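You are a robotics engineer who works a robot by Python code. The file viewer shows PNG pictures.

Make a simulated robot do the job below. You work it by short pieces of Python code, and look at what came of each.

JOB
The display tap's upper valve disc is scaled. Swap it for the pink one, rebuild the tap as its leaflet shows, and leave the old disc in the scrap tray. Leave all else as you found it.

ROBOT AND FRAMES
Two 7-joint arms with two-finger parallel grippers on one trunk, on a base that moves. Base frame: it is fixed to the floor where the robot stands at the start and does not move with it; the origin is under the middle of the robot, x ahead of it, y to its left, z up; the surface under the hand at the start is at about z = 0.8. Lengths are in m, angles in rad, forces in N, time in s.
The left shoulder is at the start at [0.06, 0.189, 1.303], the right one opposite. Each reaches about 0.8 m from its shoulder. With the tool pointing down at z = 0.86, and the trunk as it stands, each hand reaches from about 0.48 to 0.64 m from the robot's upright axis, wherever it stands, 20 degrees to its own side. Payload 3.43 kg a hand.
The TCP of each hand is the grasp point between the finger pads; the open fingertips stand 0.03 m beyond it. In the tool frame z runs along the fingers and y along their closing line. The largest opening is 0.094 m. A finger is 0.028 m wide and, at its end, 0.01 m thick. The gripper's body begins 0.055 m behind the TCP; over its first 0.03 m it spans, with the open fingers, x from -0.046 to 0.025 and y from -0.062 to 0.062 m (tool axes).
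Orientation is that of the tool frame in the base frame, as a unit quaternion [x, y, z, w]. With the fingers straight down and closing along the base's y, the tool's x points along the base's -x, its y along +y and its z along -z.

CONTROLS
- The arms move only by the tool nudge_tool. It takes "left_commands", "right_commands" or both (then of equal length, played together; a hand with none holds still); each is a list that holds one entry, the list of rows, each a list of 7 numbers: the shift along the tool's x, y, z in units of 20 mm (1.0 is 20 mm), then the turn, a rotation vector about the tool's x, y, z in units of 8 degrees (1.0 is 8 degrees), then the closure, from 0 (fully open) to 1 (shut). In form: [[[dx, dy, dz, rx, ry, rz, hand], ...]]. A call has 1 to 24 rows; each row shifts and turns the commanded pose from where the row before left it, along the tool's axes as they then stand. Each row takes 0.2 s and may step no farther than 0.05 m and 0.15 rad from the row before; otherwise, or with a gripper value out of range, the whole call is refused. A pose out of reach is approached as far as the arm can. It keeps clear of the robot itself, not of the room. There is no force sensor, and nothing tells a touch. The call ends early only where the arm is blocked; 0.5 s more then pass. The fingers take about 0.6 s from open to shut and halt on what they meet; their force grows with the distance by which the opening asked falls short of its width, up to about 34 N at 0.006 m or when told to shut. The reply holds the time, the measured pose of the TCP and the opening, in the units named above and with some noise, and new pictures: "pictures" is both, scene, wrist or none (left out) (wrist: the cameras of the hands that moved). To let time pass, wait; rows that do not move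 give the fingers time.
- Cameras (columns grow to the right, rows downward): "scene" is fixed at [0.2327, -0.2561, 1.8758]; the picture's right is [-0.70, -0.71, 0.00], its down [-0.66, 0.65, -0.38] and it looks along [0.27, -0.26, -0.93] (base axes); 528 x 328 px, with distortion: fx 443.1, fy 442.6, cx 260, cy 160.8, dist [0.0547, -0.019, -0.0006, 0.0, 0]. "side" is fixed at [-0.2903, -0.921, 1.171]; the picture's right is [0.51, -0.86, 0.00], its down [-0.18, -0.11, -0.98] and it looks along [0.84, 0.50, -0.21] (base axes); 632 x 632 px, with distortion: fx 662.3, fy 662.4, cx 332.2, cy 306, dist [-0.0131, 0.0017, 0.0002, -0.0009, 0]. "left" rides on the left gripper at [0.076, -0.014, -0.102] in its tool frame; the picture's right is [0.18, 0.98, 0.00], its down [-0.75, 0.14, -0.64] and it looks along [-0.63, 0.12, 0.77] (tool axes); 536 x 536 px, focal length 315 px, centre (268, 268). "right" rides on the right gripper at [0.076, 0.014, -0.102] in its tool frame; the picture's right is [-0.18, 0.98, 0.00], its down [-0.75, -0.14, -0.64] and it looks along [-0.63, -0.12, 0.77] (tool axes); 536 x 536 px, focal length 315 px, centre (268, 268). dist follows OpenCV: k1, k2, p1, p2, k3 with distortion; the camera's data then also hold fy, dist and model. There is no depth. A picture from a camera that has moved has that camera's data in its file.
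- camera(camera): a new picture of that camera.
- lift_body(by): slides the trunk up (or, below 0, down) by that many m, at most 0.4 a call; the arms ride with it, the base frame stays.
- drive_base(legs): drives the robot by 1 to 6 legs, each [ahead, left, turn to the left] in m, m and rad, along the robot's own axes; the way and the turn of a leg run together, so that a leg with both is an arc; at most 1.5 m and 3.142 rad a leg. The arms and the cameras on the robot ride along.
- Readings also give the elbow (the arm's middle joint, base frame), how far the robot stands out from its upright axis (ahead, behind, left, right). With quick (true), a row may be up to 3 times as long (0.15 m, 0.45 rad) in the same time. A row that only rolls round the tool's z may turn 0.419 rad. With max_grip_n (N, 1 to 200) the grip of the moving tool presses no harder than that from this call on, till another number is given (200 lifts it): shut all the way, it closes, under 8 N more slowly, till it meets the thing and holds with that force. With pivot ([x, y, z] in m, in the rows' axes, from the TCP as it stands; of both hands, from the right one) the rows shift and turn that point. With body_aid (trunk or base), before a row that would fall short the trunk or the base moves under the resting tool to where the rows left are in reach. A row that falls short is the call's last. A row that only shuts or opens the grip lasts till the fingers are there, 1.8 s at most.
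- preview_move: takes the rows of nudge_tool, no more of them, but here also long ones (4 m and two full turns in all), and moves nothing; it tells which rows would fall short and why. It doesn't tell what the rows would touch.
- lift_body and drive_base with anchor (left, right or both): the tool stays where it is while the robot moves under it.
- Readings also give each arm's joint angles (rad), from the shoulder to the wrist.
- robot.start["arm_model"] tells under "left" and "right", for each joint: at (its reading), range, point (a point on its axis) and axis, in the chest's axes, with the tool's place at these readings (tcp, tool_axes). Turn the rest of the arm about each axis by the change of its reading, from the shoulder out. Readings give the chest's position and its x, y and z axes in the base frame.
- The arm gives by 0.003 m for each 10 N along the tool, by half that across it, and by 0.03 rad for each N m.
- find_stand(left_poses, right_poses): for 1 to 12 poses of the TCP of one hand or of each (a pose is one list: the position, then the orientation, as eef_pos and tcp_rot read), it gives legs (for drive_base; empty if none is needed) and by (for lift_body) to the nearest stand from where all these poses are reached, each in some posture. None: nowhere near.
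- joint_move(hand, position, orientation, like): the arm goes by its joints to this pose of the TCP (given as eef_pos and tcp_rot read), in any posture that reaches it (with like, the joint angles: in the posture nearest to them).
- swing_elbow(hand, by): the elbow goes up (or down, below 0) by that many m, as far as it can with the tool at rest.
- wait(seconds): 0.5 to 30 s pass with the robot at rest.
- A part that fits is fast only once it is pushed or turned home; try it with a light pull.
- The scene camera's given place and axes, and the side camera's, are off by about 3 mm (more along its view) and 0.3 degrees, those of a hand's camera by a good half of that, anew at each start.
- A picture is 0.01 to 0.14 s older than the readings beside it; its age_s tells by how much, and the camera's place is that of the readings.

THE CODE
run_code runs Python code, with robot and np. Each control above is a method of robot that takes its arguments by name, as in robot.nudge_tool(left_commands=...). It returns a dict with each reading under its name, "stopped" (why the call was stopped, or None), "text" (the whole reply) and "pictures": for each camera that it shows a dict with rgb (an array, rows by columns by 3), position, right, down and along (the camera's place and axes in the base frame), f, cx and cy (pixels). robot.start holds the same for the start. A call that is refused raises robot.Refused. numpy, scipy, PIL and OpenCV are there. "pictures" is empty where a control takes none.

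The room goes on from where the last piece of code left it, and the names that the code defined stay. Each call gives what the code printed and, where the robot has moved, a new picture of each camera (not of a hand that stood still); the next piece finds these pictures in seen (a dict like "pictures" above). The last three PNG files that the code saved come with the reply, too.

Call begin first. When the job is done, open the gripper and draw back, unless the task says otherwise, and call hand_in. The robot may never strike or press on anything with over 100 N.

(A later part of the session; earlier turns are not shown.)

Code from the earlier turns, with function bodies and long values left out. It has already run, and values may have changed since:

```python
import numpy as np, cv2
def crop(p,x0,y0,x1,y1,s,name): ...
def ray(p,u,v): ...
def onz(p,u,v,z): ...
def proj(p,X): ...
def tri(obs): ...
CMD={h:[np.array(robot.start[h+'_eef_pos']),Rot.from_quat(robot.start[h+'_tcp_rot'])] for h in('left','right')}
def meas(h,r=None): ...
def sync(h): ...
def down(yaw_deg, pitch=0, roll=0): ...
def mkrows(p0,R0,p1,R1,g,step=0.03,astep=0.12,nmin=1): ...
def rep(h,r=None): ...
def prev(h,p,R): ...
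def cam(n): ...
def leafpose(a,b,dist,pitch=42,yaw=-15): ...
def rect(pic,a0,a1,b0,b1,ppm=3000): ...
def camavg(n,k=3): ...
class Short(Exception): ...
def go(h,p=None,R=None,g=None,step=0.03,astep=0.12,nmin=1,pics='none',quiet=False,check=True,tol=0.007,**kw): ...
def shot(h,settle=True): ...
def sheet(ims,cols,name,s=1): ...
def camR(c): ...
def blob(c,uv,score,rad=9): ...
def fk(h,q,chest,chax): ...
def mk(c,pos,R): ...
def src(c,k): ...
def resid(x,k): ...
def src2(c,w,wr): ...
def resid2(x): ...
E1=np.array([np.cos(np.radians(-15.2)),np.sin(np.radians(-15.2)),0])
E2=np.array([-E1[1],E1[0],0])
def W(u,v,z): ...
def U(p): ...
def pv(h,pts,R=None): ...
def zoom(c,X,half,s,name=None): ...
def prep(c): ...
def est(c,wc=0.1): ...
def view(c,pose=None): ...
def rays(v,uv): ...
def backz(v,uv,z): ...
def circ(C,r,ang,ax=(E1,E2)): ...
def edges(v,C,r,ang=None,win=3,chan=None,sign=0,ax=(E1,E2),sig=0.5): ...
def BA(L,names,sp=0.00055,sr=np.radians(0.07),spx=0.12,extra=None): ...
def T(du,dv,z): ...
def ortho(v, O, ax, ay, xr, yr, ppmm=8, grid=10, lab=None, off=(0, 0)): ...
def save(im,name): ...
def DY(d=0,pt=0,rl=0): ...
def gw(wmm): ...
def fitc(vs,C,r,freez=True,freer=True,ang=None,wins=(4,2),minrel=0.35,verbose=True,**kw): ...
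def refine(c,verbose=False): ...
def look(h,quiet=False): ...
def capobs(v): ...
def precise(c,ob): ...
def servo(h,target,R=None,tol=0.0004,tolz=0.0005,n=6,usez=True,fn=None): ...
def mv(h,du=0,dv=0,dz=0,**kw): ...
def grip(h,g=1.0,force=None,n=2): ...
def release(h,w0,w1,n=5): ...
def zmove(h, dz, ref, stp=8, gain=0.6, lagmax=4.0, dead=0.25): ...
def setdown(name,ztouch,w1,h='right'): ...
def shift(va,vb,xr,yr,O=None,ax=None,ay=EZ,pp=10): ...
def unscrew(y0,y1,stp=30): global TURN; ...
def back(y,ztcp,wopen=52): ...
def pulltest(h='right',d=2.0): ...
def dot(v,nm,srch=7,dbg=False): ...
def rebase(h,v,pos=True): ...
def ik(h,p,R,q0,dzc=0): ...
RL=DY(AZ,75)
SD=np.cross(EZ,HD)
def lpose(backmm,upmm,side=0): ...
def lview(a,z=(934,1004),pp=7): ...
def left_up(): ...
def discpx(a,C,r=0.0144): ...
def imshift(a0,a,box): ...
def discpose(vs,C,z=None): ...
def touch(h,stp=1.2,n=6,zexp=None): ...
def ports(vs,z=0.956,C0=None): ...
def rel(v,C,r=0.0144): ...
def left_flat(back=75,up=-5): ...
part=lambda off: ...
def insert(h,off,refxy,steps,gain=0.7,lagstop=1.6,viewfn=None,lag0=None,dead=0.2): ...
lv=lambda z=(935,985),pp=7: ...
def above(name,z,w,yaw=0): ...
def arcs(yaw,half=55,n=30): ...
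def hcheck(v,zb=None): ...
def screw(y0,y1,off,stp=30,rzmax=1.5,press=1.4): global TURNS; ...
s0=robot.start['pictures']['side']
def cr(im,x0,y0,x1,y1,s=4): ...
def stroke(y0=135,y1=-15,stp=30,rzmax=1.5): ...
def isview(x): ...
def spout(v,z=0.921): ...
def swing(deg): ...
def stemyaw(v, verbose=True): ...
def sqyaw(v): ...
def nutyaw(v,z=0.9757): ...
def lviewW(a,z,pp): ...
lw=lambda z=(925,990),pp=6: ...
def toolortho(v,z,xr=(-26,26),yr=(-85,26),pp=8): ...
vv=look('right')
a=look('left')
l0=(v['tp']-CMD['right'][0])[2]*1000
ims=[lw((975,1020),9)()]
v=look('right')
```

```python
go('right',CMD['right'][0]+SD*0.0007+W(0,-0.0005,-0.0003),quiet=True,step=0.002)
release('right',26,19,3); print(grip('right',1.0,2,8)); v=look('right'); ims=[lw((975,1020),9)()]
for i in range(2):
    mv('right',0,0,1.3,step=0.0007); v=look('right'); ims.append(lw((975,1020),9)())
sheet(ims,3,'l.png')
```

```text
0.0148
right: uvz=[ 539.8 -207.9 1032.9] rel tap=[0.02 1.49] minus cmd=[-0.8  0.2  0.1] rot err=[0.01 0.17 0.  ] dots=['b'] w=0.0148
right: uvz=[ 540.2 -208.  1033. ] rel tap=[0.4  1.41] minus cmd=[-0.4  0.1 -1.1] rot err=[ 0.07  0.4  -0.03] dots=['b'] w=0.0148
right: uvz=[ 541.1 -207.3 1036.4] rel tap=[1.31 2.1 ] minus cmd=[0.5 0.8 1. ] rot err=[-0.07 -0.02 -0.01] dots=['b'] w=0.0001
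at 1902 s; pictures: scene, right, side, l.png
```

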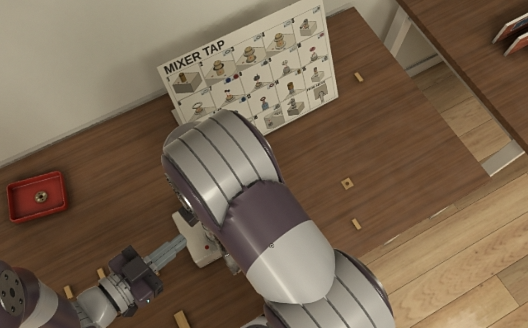

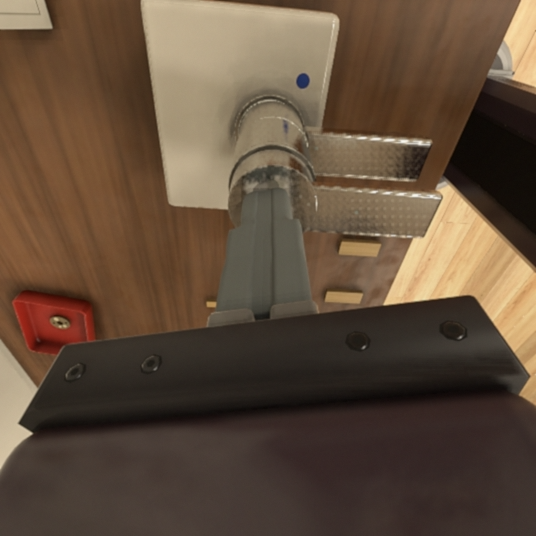

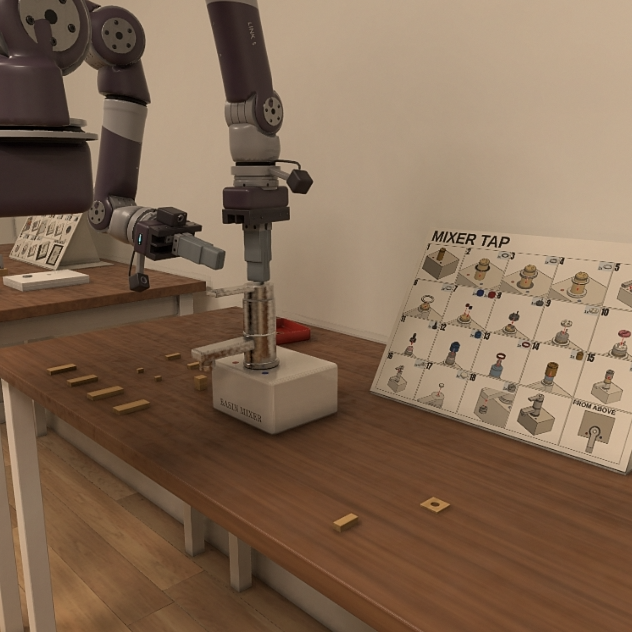

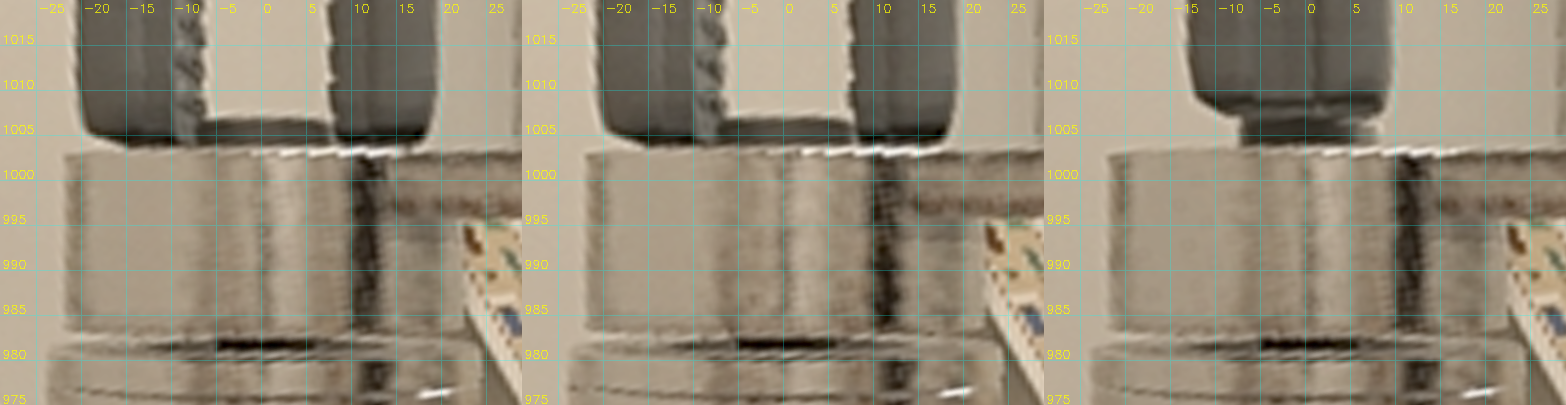

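```python
mv('right',0,0,3,step=0.002); grip('right',1.0,15,2)
v=servo('right',T(0.0001,0.0002,1.0385),fn=part(np.array([0,0.00047,0])),n=4,tolz=0.0007)
l0=(v['tp']-CMD['right'][0])[2]*1000
v,ims=insert('right',np.array([0,0.00047,0.0297]),T(0.0001,0.0002,0),[2,1.2,1.2,1.2,1.0],lag0=l0,lagstop=2.6,dead=0.6,gain=0.3)
mv('right',0,0,8,step=0.003); mv('right',0,0,22,step=0.01)
go('right',R=DY(0),g=0.0,quiet=True,max_grip_n=200); vv=look('right'); FIN_R=vv
a=look('left'); FIN_L=a
save(lviewW(a,(960,1015),14),'l.png')
save(ortho(vv,T(0,0,1.002),-E2,E1,(-45,45),(-88,30),7,grid=10),'r.png')
s1=cam('side'); sheet([cr(s0['rgb'],175,265,350,440),cr(s1['rgb'],175,265,350,440)],2,'s.png')
```

```text
right servo 1: err=[-0.25 -0.26  0.53] uvz=[ 540.1 -209.3 1039. ] minus cmd=[-0.  -0.1  1.1] rot err=[-0.06 -0.01  0.01] dots=['b'] w=0.0001
  part z=1007.3 tcp z=1037.0 off=[-0.08  0.08] minus cmd=[0.2 0.3 1.1] rot=[-0.08  0.   -0.01] ['b'] w=0.0001
  part z=1005.8 tcp z=1035.5 off=[0.01 0.44] minus cmd=[0.3 0.6 0.7] rot=[-0.05  0.02  0.02] ['b'] w=0.0001
  part z=1005.5 tcp z=1035.2 off=[0.09 0.38] minus cmd=[0.3 0.6 1.6] rot=[-0.03 -0.04  0.02] ['b'] w=0.0001
  part z=1005.2 tcp z=1034.9 off=[-0.04  0.45] minus cmd=[0.2 0.6 2.5] rot=[-0.02 -0.07  0.05] ['b'] w=0.0001
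  part z=1005.5 tcp z=1035.2 off=[-0.15  0.42] minus cmd=[-0.   0.6  3.9] rot=[-0.01 -0.2   0.06] ['b'] w=0.0001
  contact
right: uvz=[ 541.1 -210.4 1062. ] rel tap=[ 1.3  -1.04] minus cmd=[ 1.  -1.2  0.6] rot err=[0.05 0.14 0.26] dots=['b', 'r'] w=0.094
left: uvz=[ 514.1 -116.1 1040.1] rel tap=[-25.73  93.34] minus cmd=[-1.  -0.1  3. ] rot err=[-0.01 -0.21 -0.05] dots=[] w=0.0003
at 1917 s; pictures: scene, right, side, l.png, r.png, s.png
```

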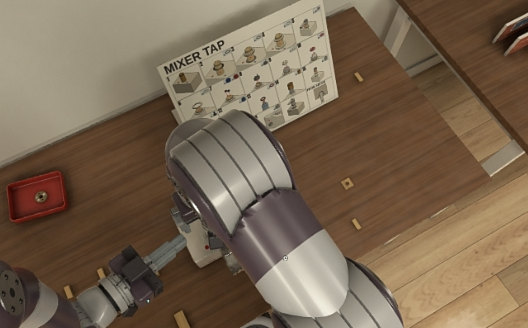

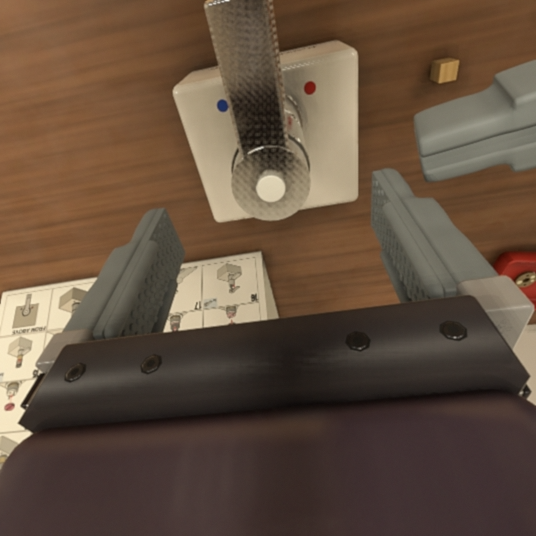

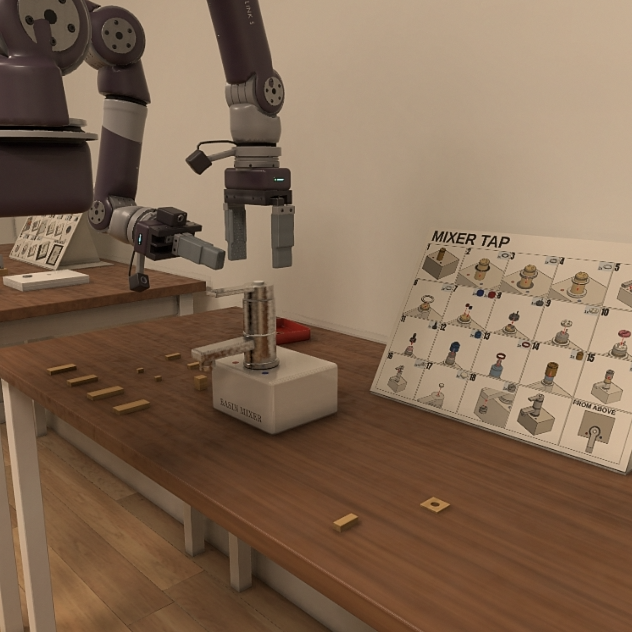

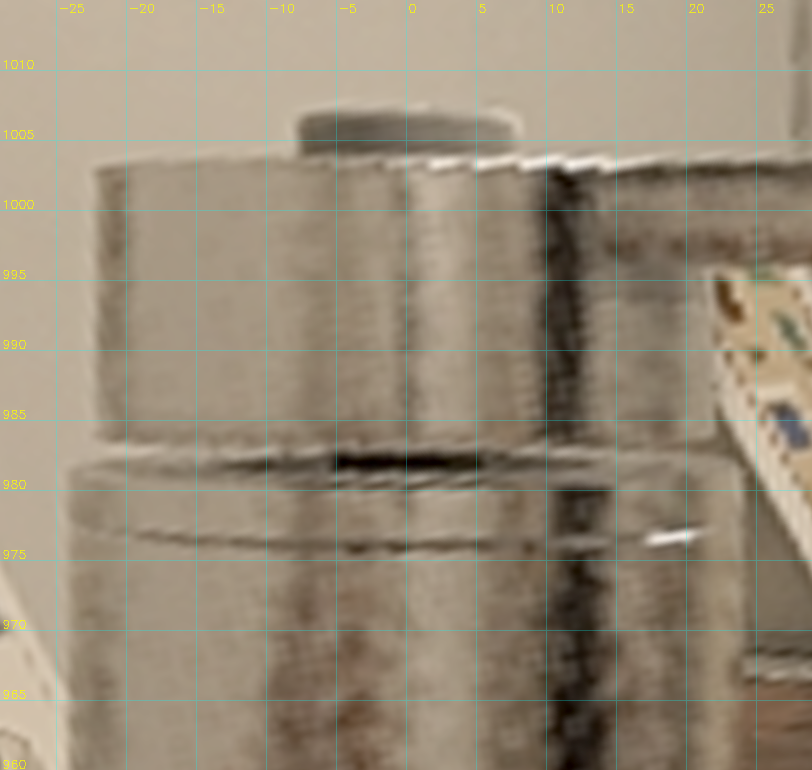

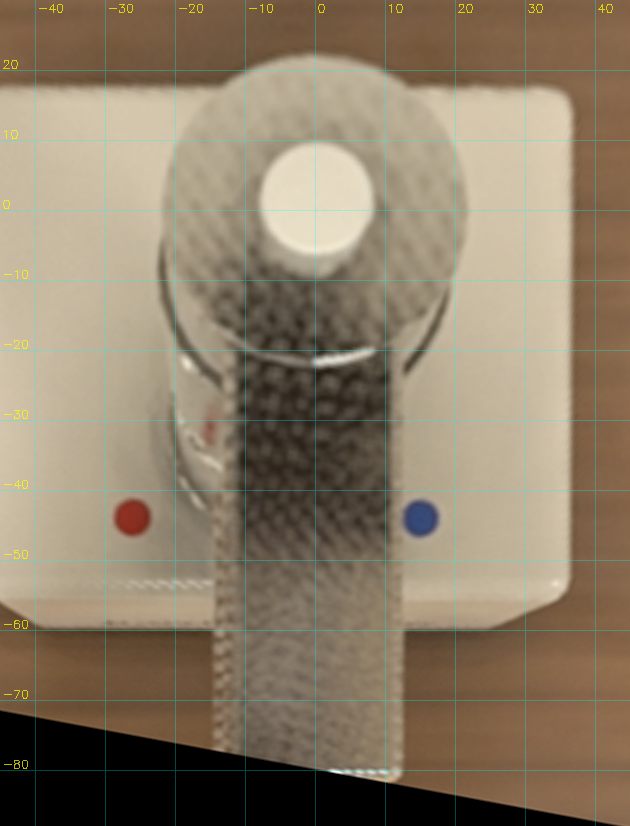

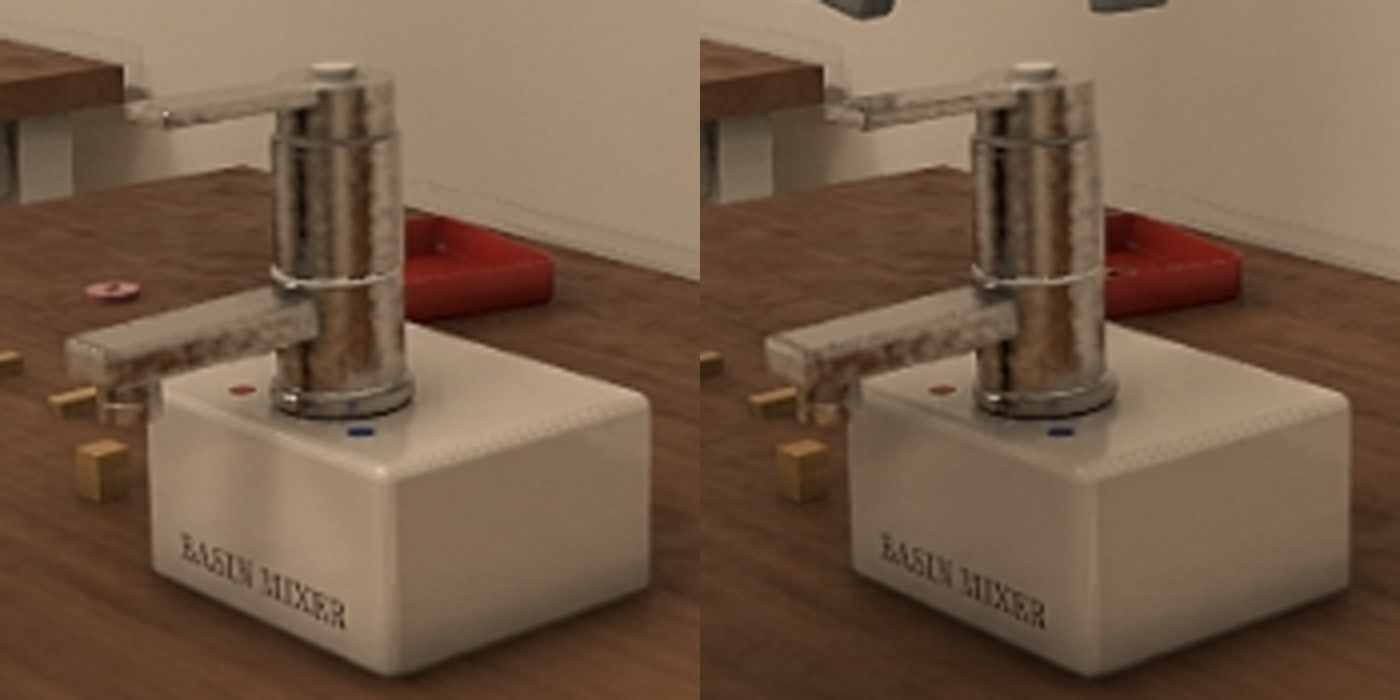

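```python
mv('right',0,0,40)
go('right',W(0.46,-0.44,1.10),DY(0),quiet=True)
go('left',lpose(95,25),RL,quiet=True,step=0.015)
go('left',W(.54,-.04,1.045),DY(-50,75),quiet=True)
go('left',W(.60,.015,1.06),DY(-15,75),quiet=True)
go('left',W(.575,.0217,1.08),DY(-15,0),quiet=True)
go('left',W(.55,.06,1.10),DY(0,0),g=0.0,quiet=True,max_grip_n=200)
a=look('left'); v=look('right')
sc1=cam('scene'); s1=cam('side'); sc0=robot.start['pictures']['scene']
sheet([sc0['rgb'],sc1['rgb']],1,'a.png',s=1.8)
sheet([s0['rgb'],s1['rgb']],2,'b.png')
save(cv2.resize(a['rgb'],None,fx=1.6,fy=1.6,interpolation=cv2.INTER_CUBIC),'c.png')
```

```text
left: uvz=[ 546.7   60.1 1100.5] rel tap=[  6.87 269.54] minus cmd=[-3.3  0.1  0.5] rot err=[ 0.03 -0.22 -0.09] dots=[] w=0.0939
right: uvz=[ 464.6 -440.8 1101.5] rel tap=[ -75.21 -231.36] minus cmd=[ 4.6 -0.8  1.5] rot err=[ 0.12 -0.04 -0.03] dots=['b'] w=0.094
at 1930 s; pictures: scene, right, left, side, a.png, b.png, c.png
```

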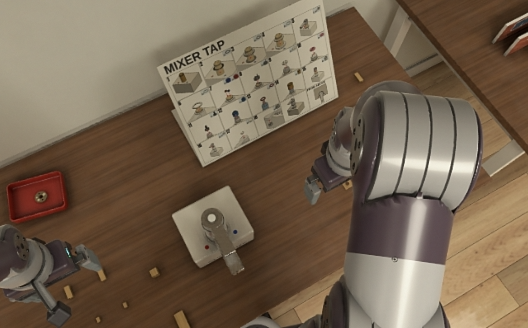

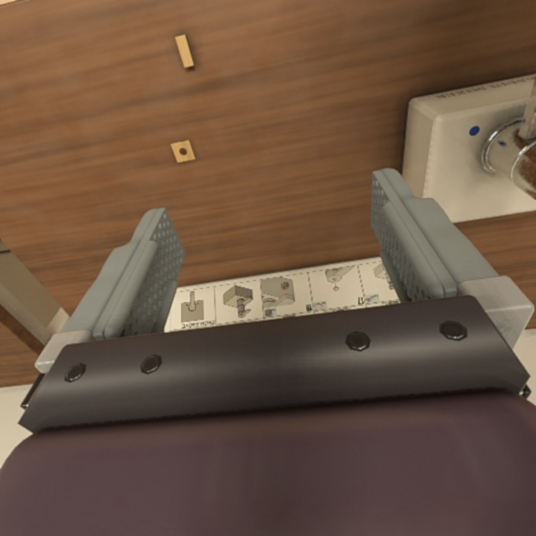

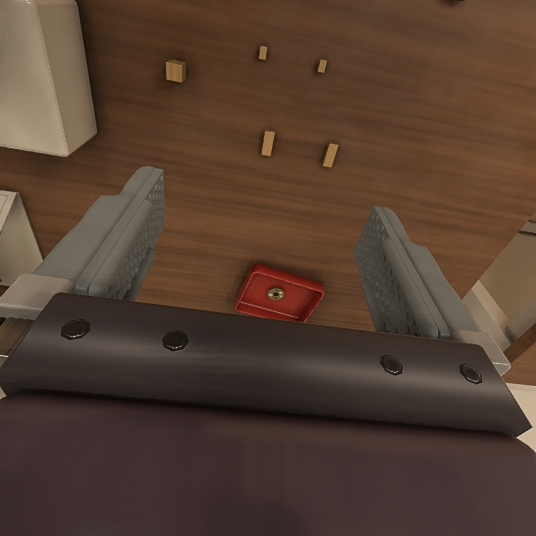

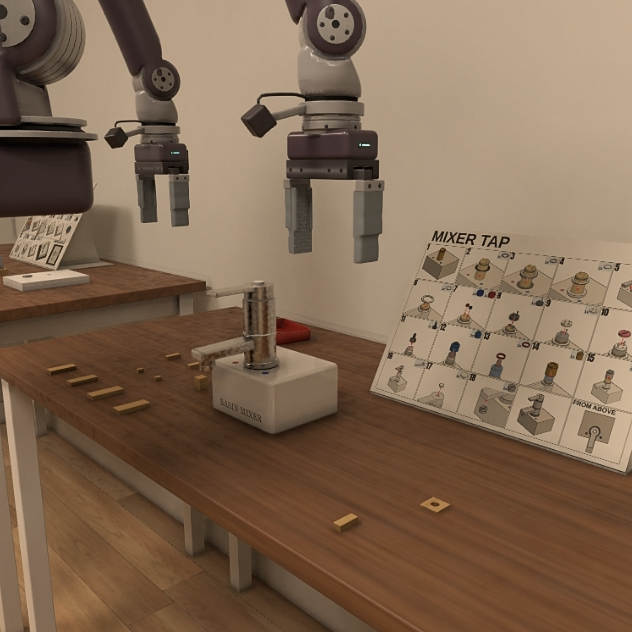

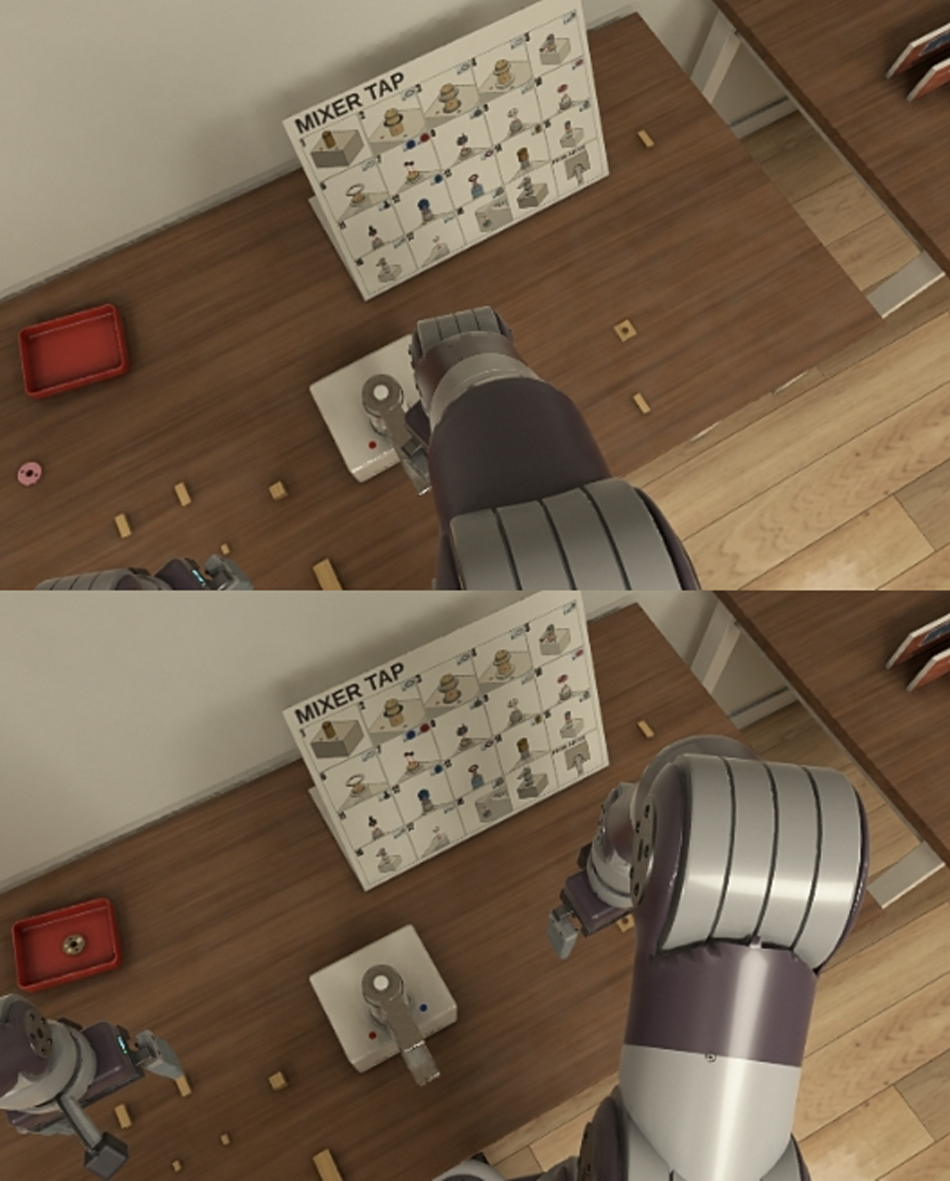

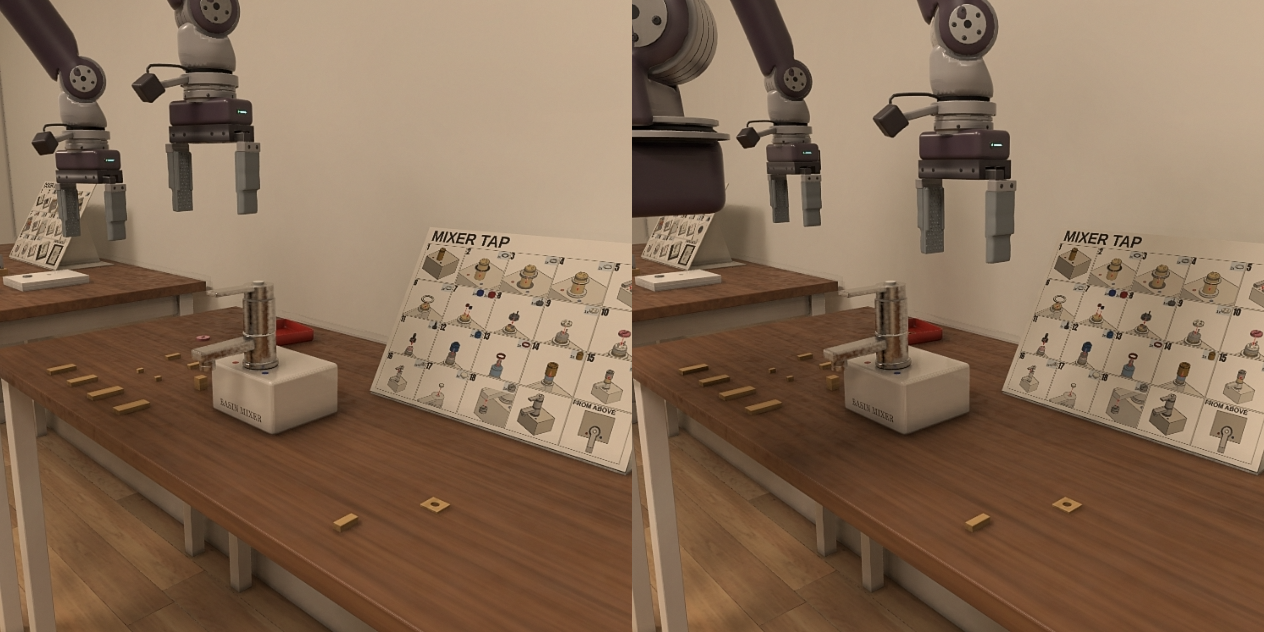

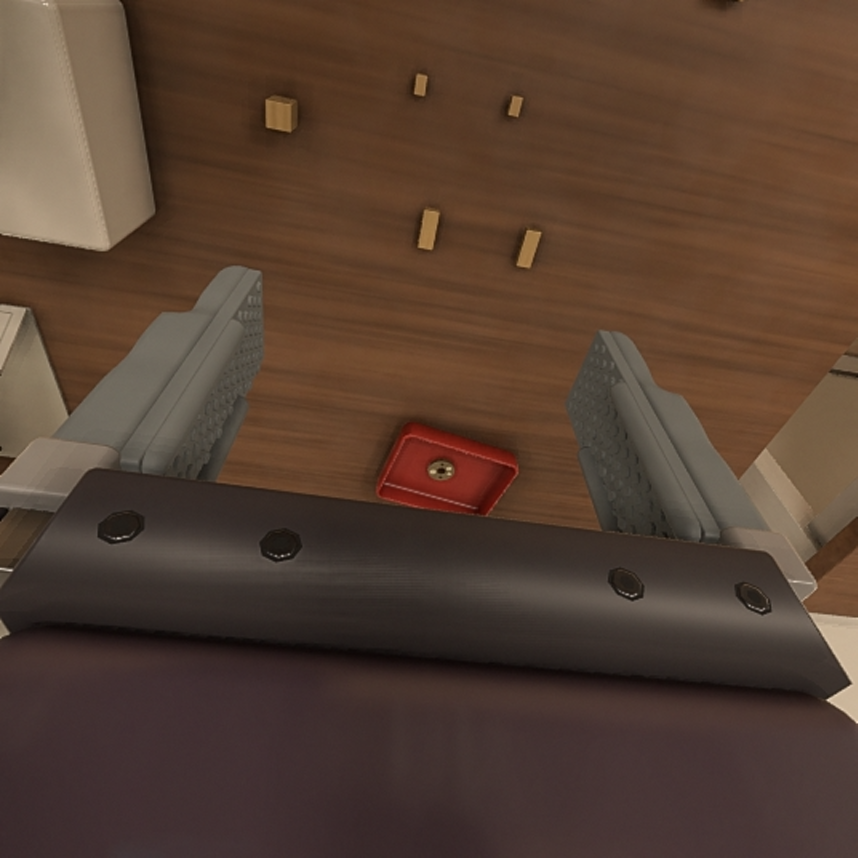

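```python
robot.wait(seconds=8)
s2=cam('side')
print(imshift(s0,s2,(205,275,282,305)), imshift(s1,s2,(205,275,282,305)), imshift(s0,s2,(185,335,250,372)))
sheet([cr(s0['rgb'],180,270,300,380,6),cr(s2['rgb'],180,270,300,380,6)],2,'s.png')
```

```text
(array([-0.02, -0.  ], dtype=float32), 0.987) (array([-0.01, -0.  ], dtype=float32), 0.999) (array([ 0.11, -0.14], dtype=float32), 0.904)
at 1938 s; pictures: scene, side, s.png
```

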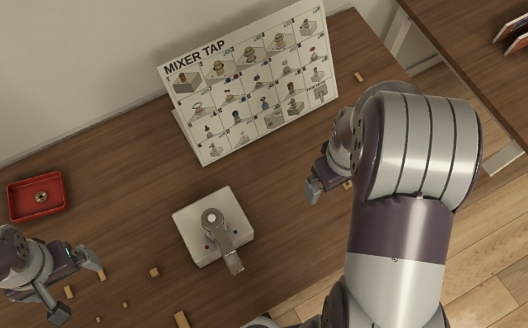

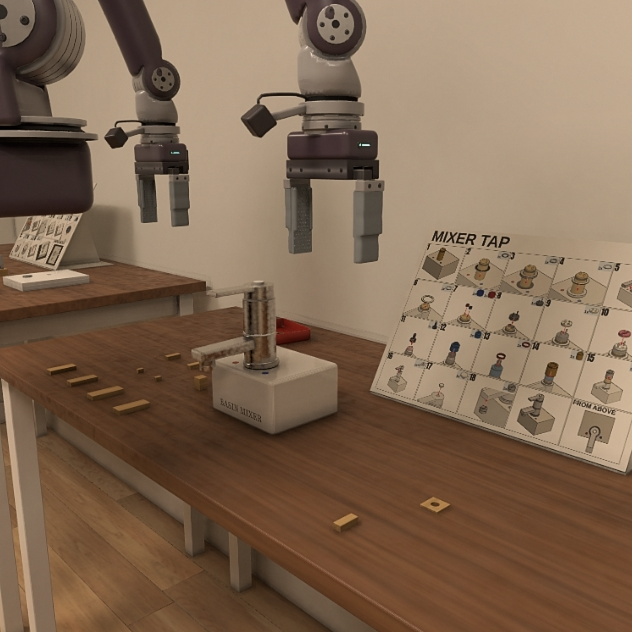

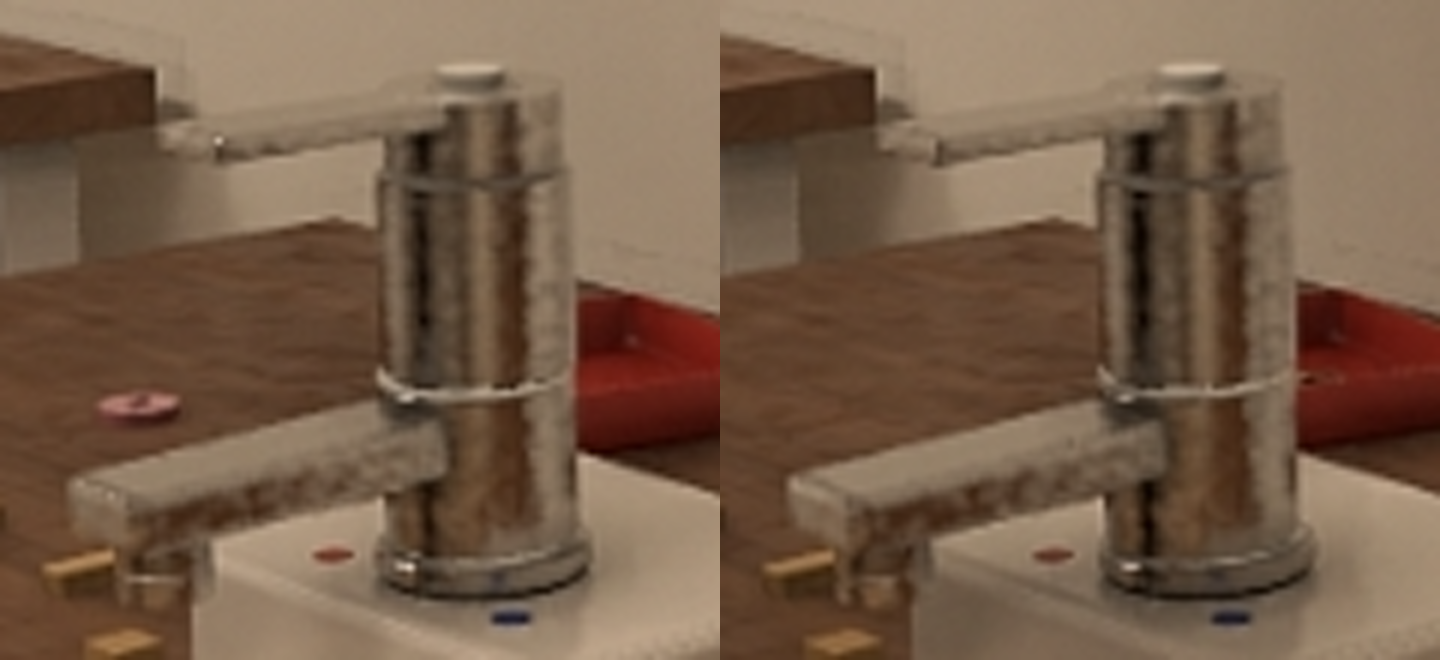

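Request:
hand_in()

```text
Handed in.
```

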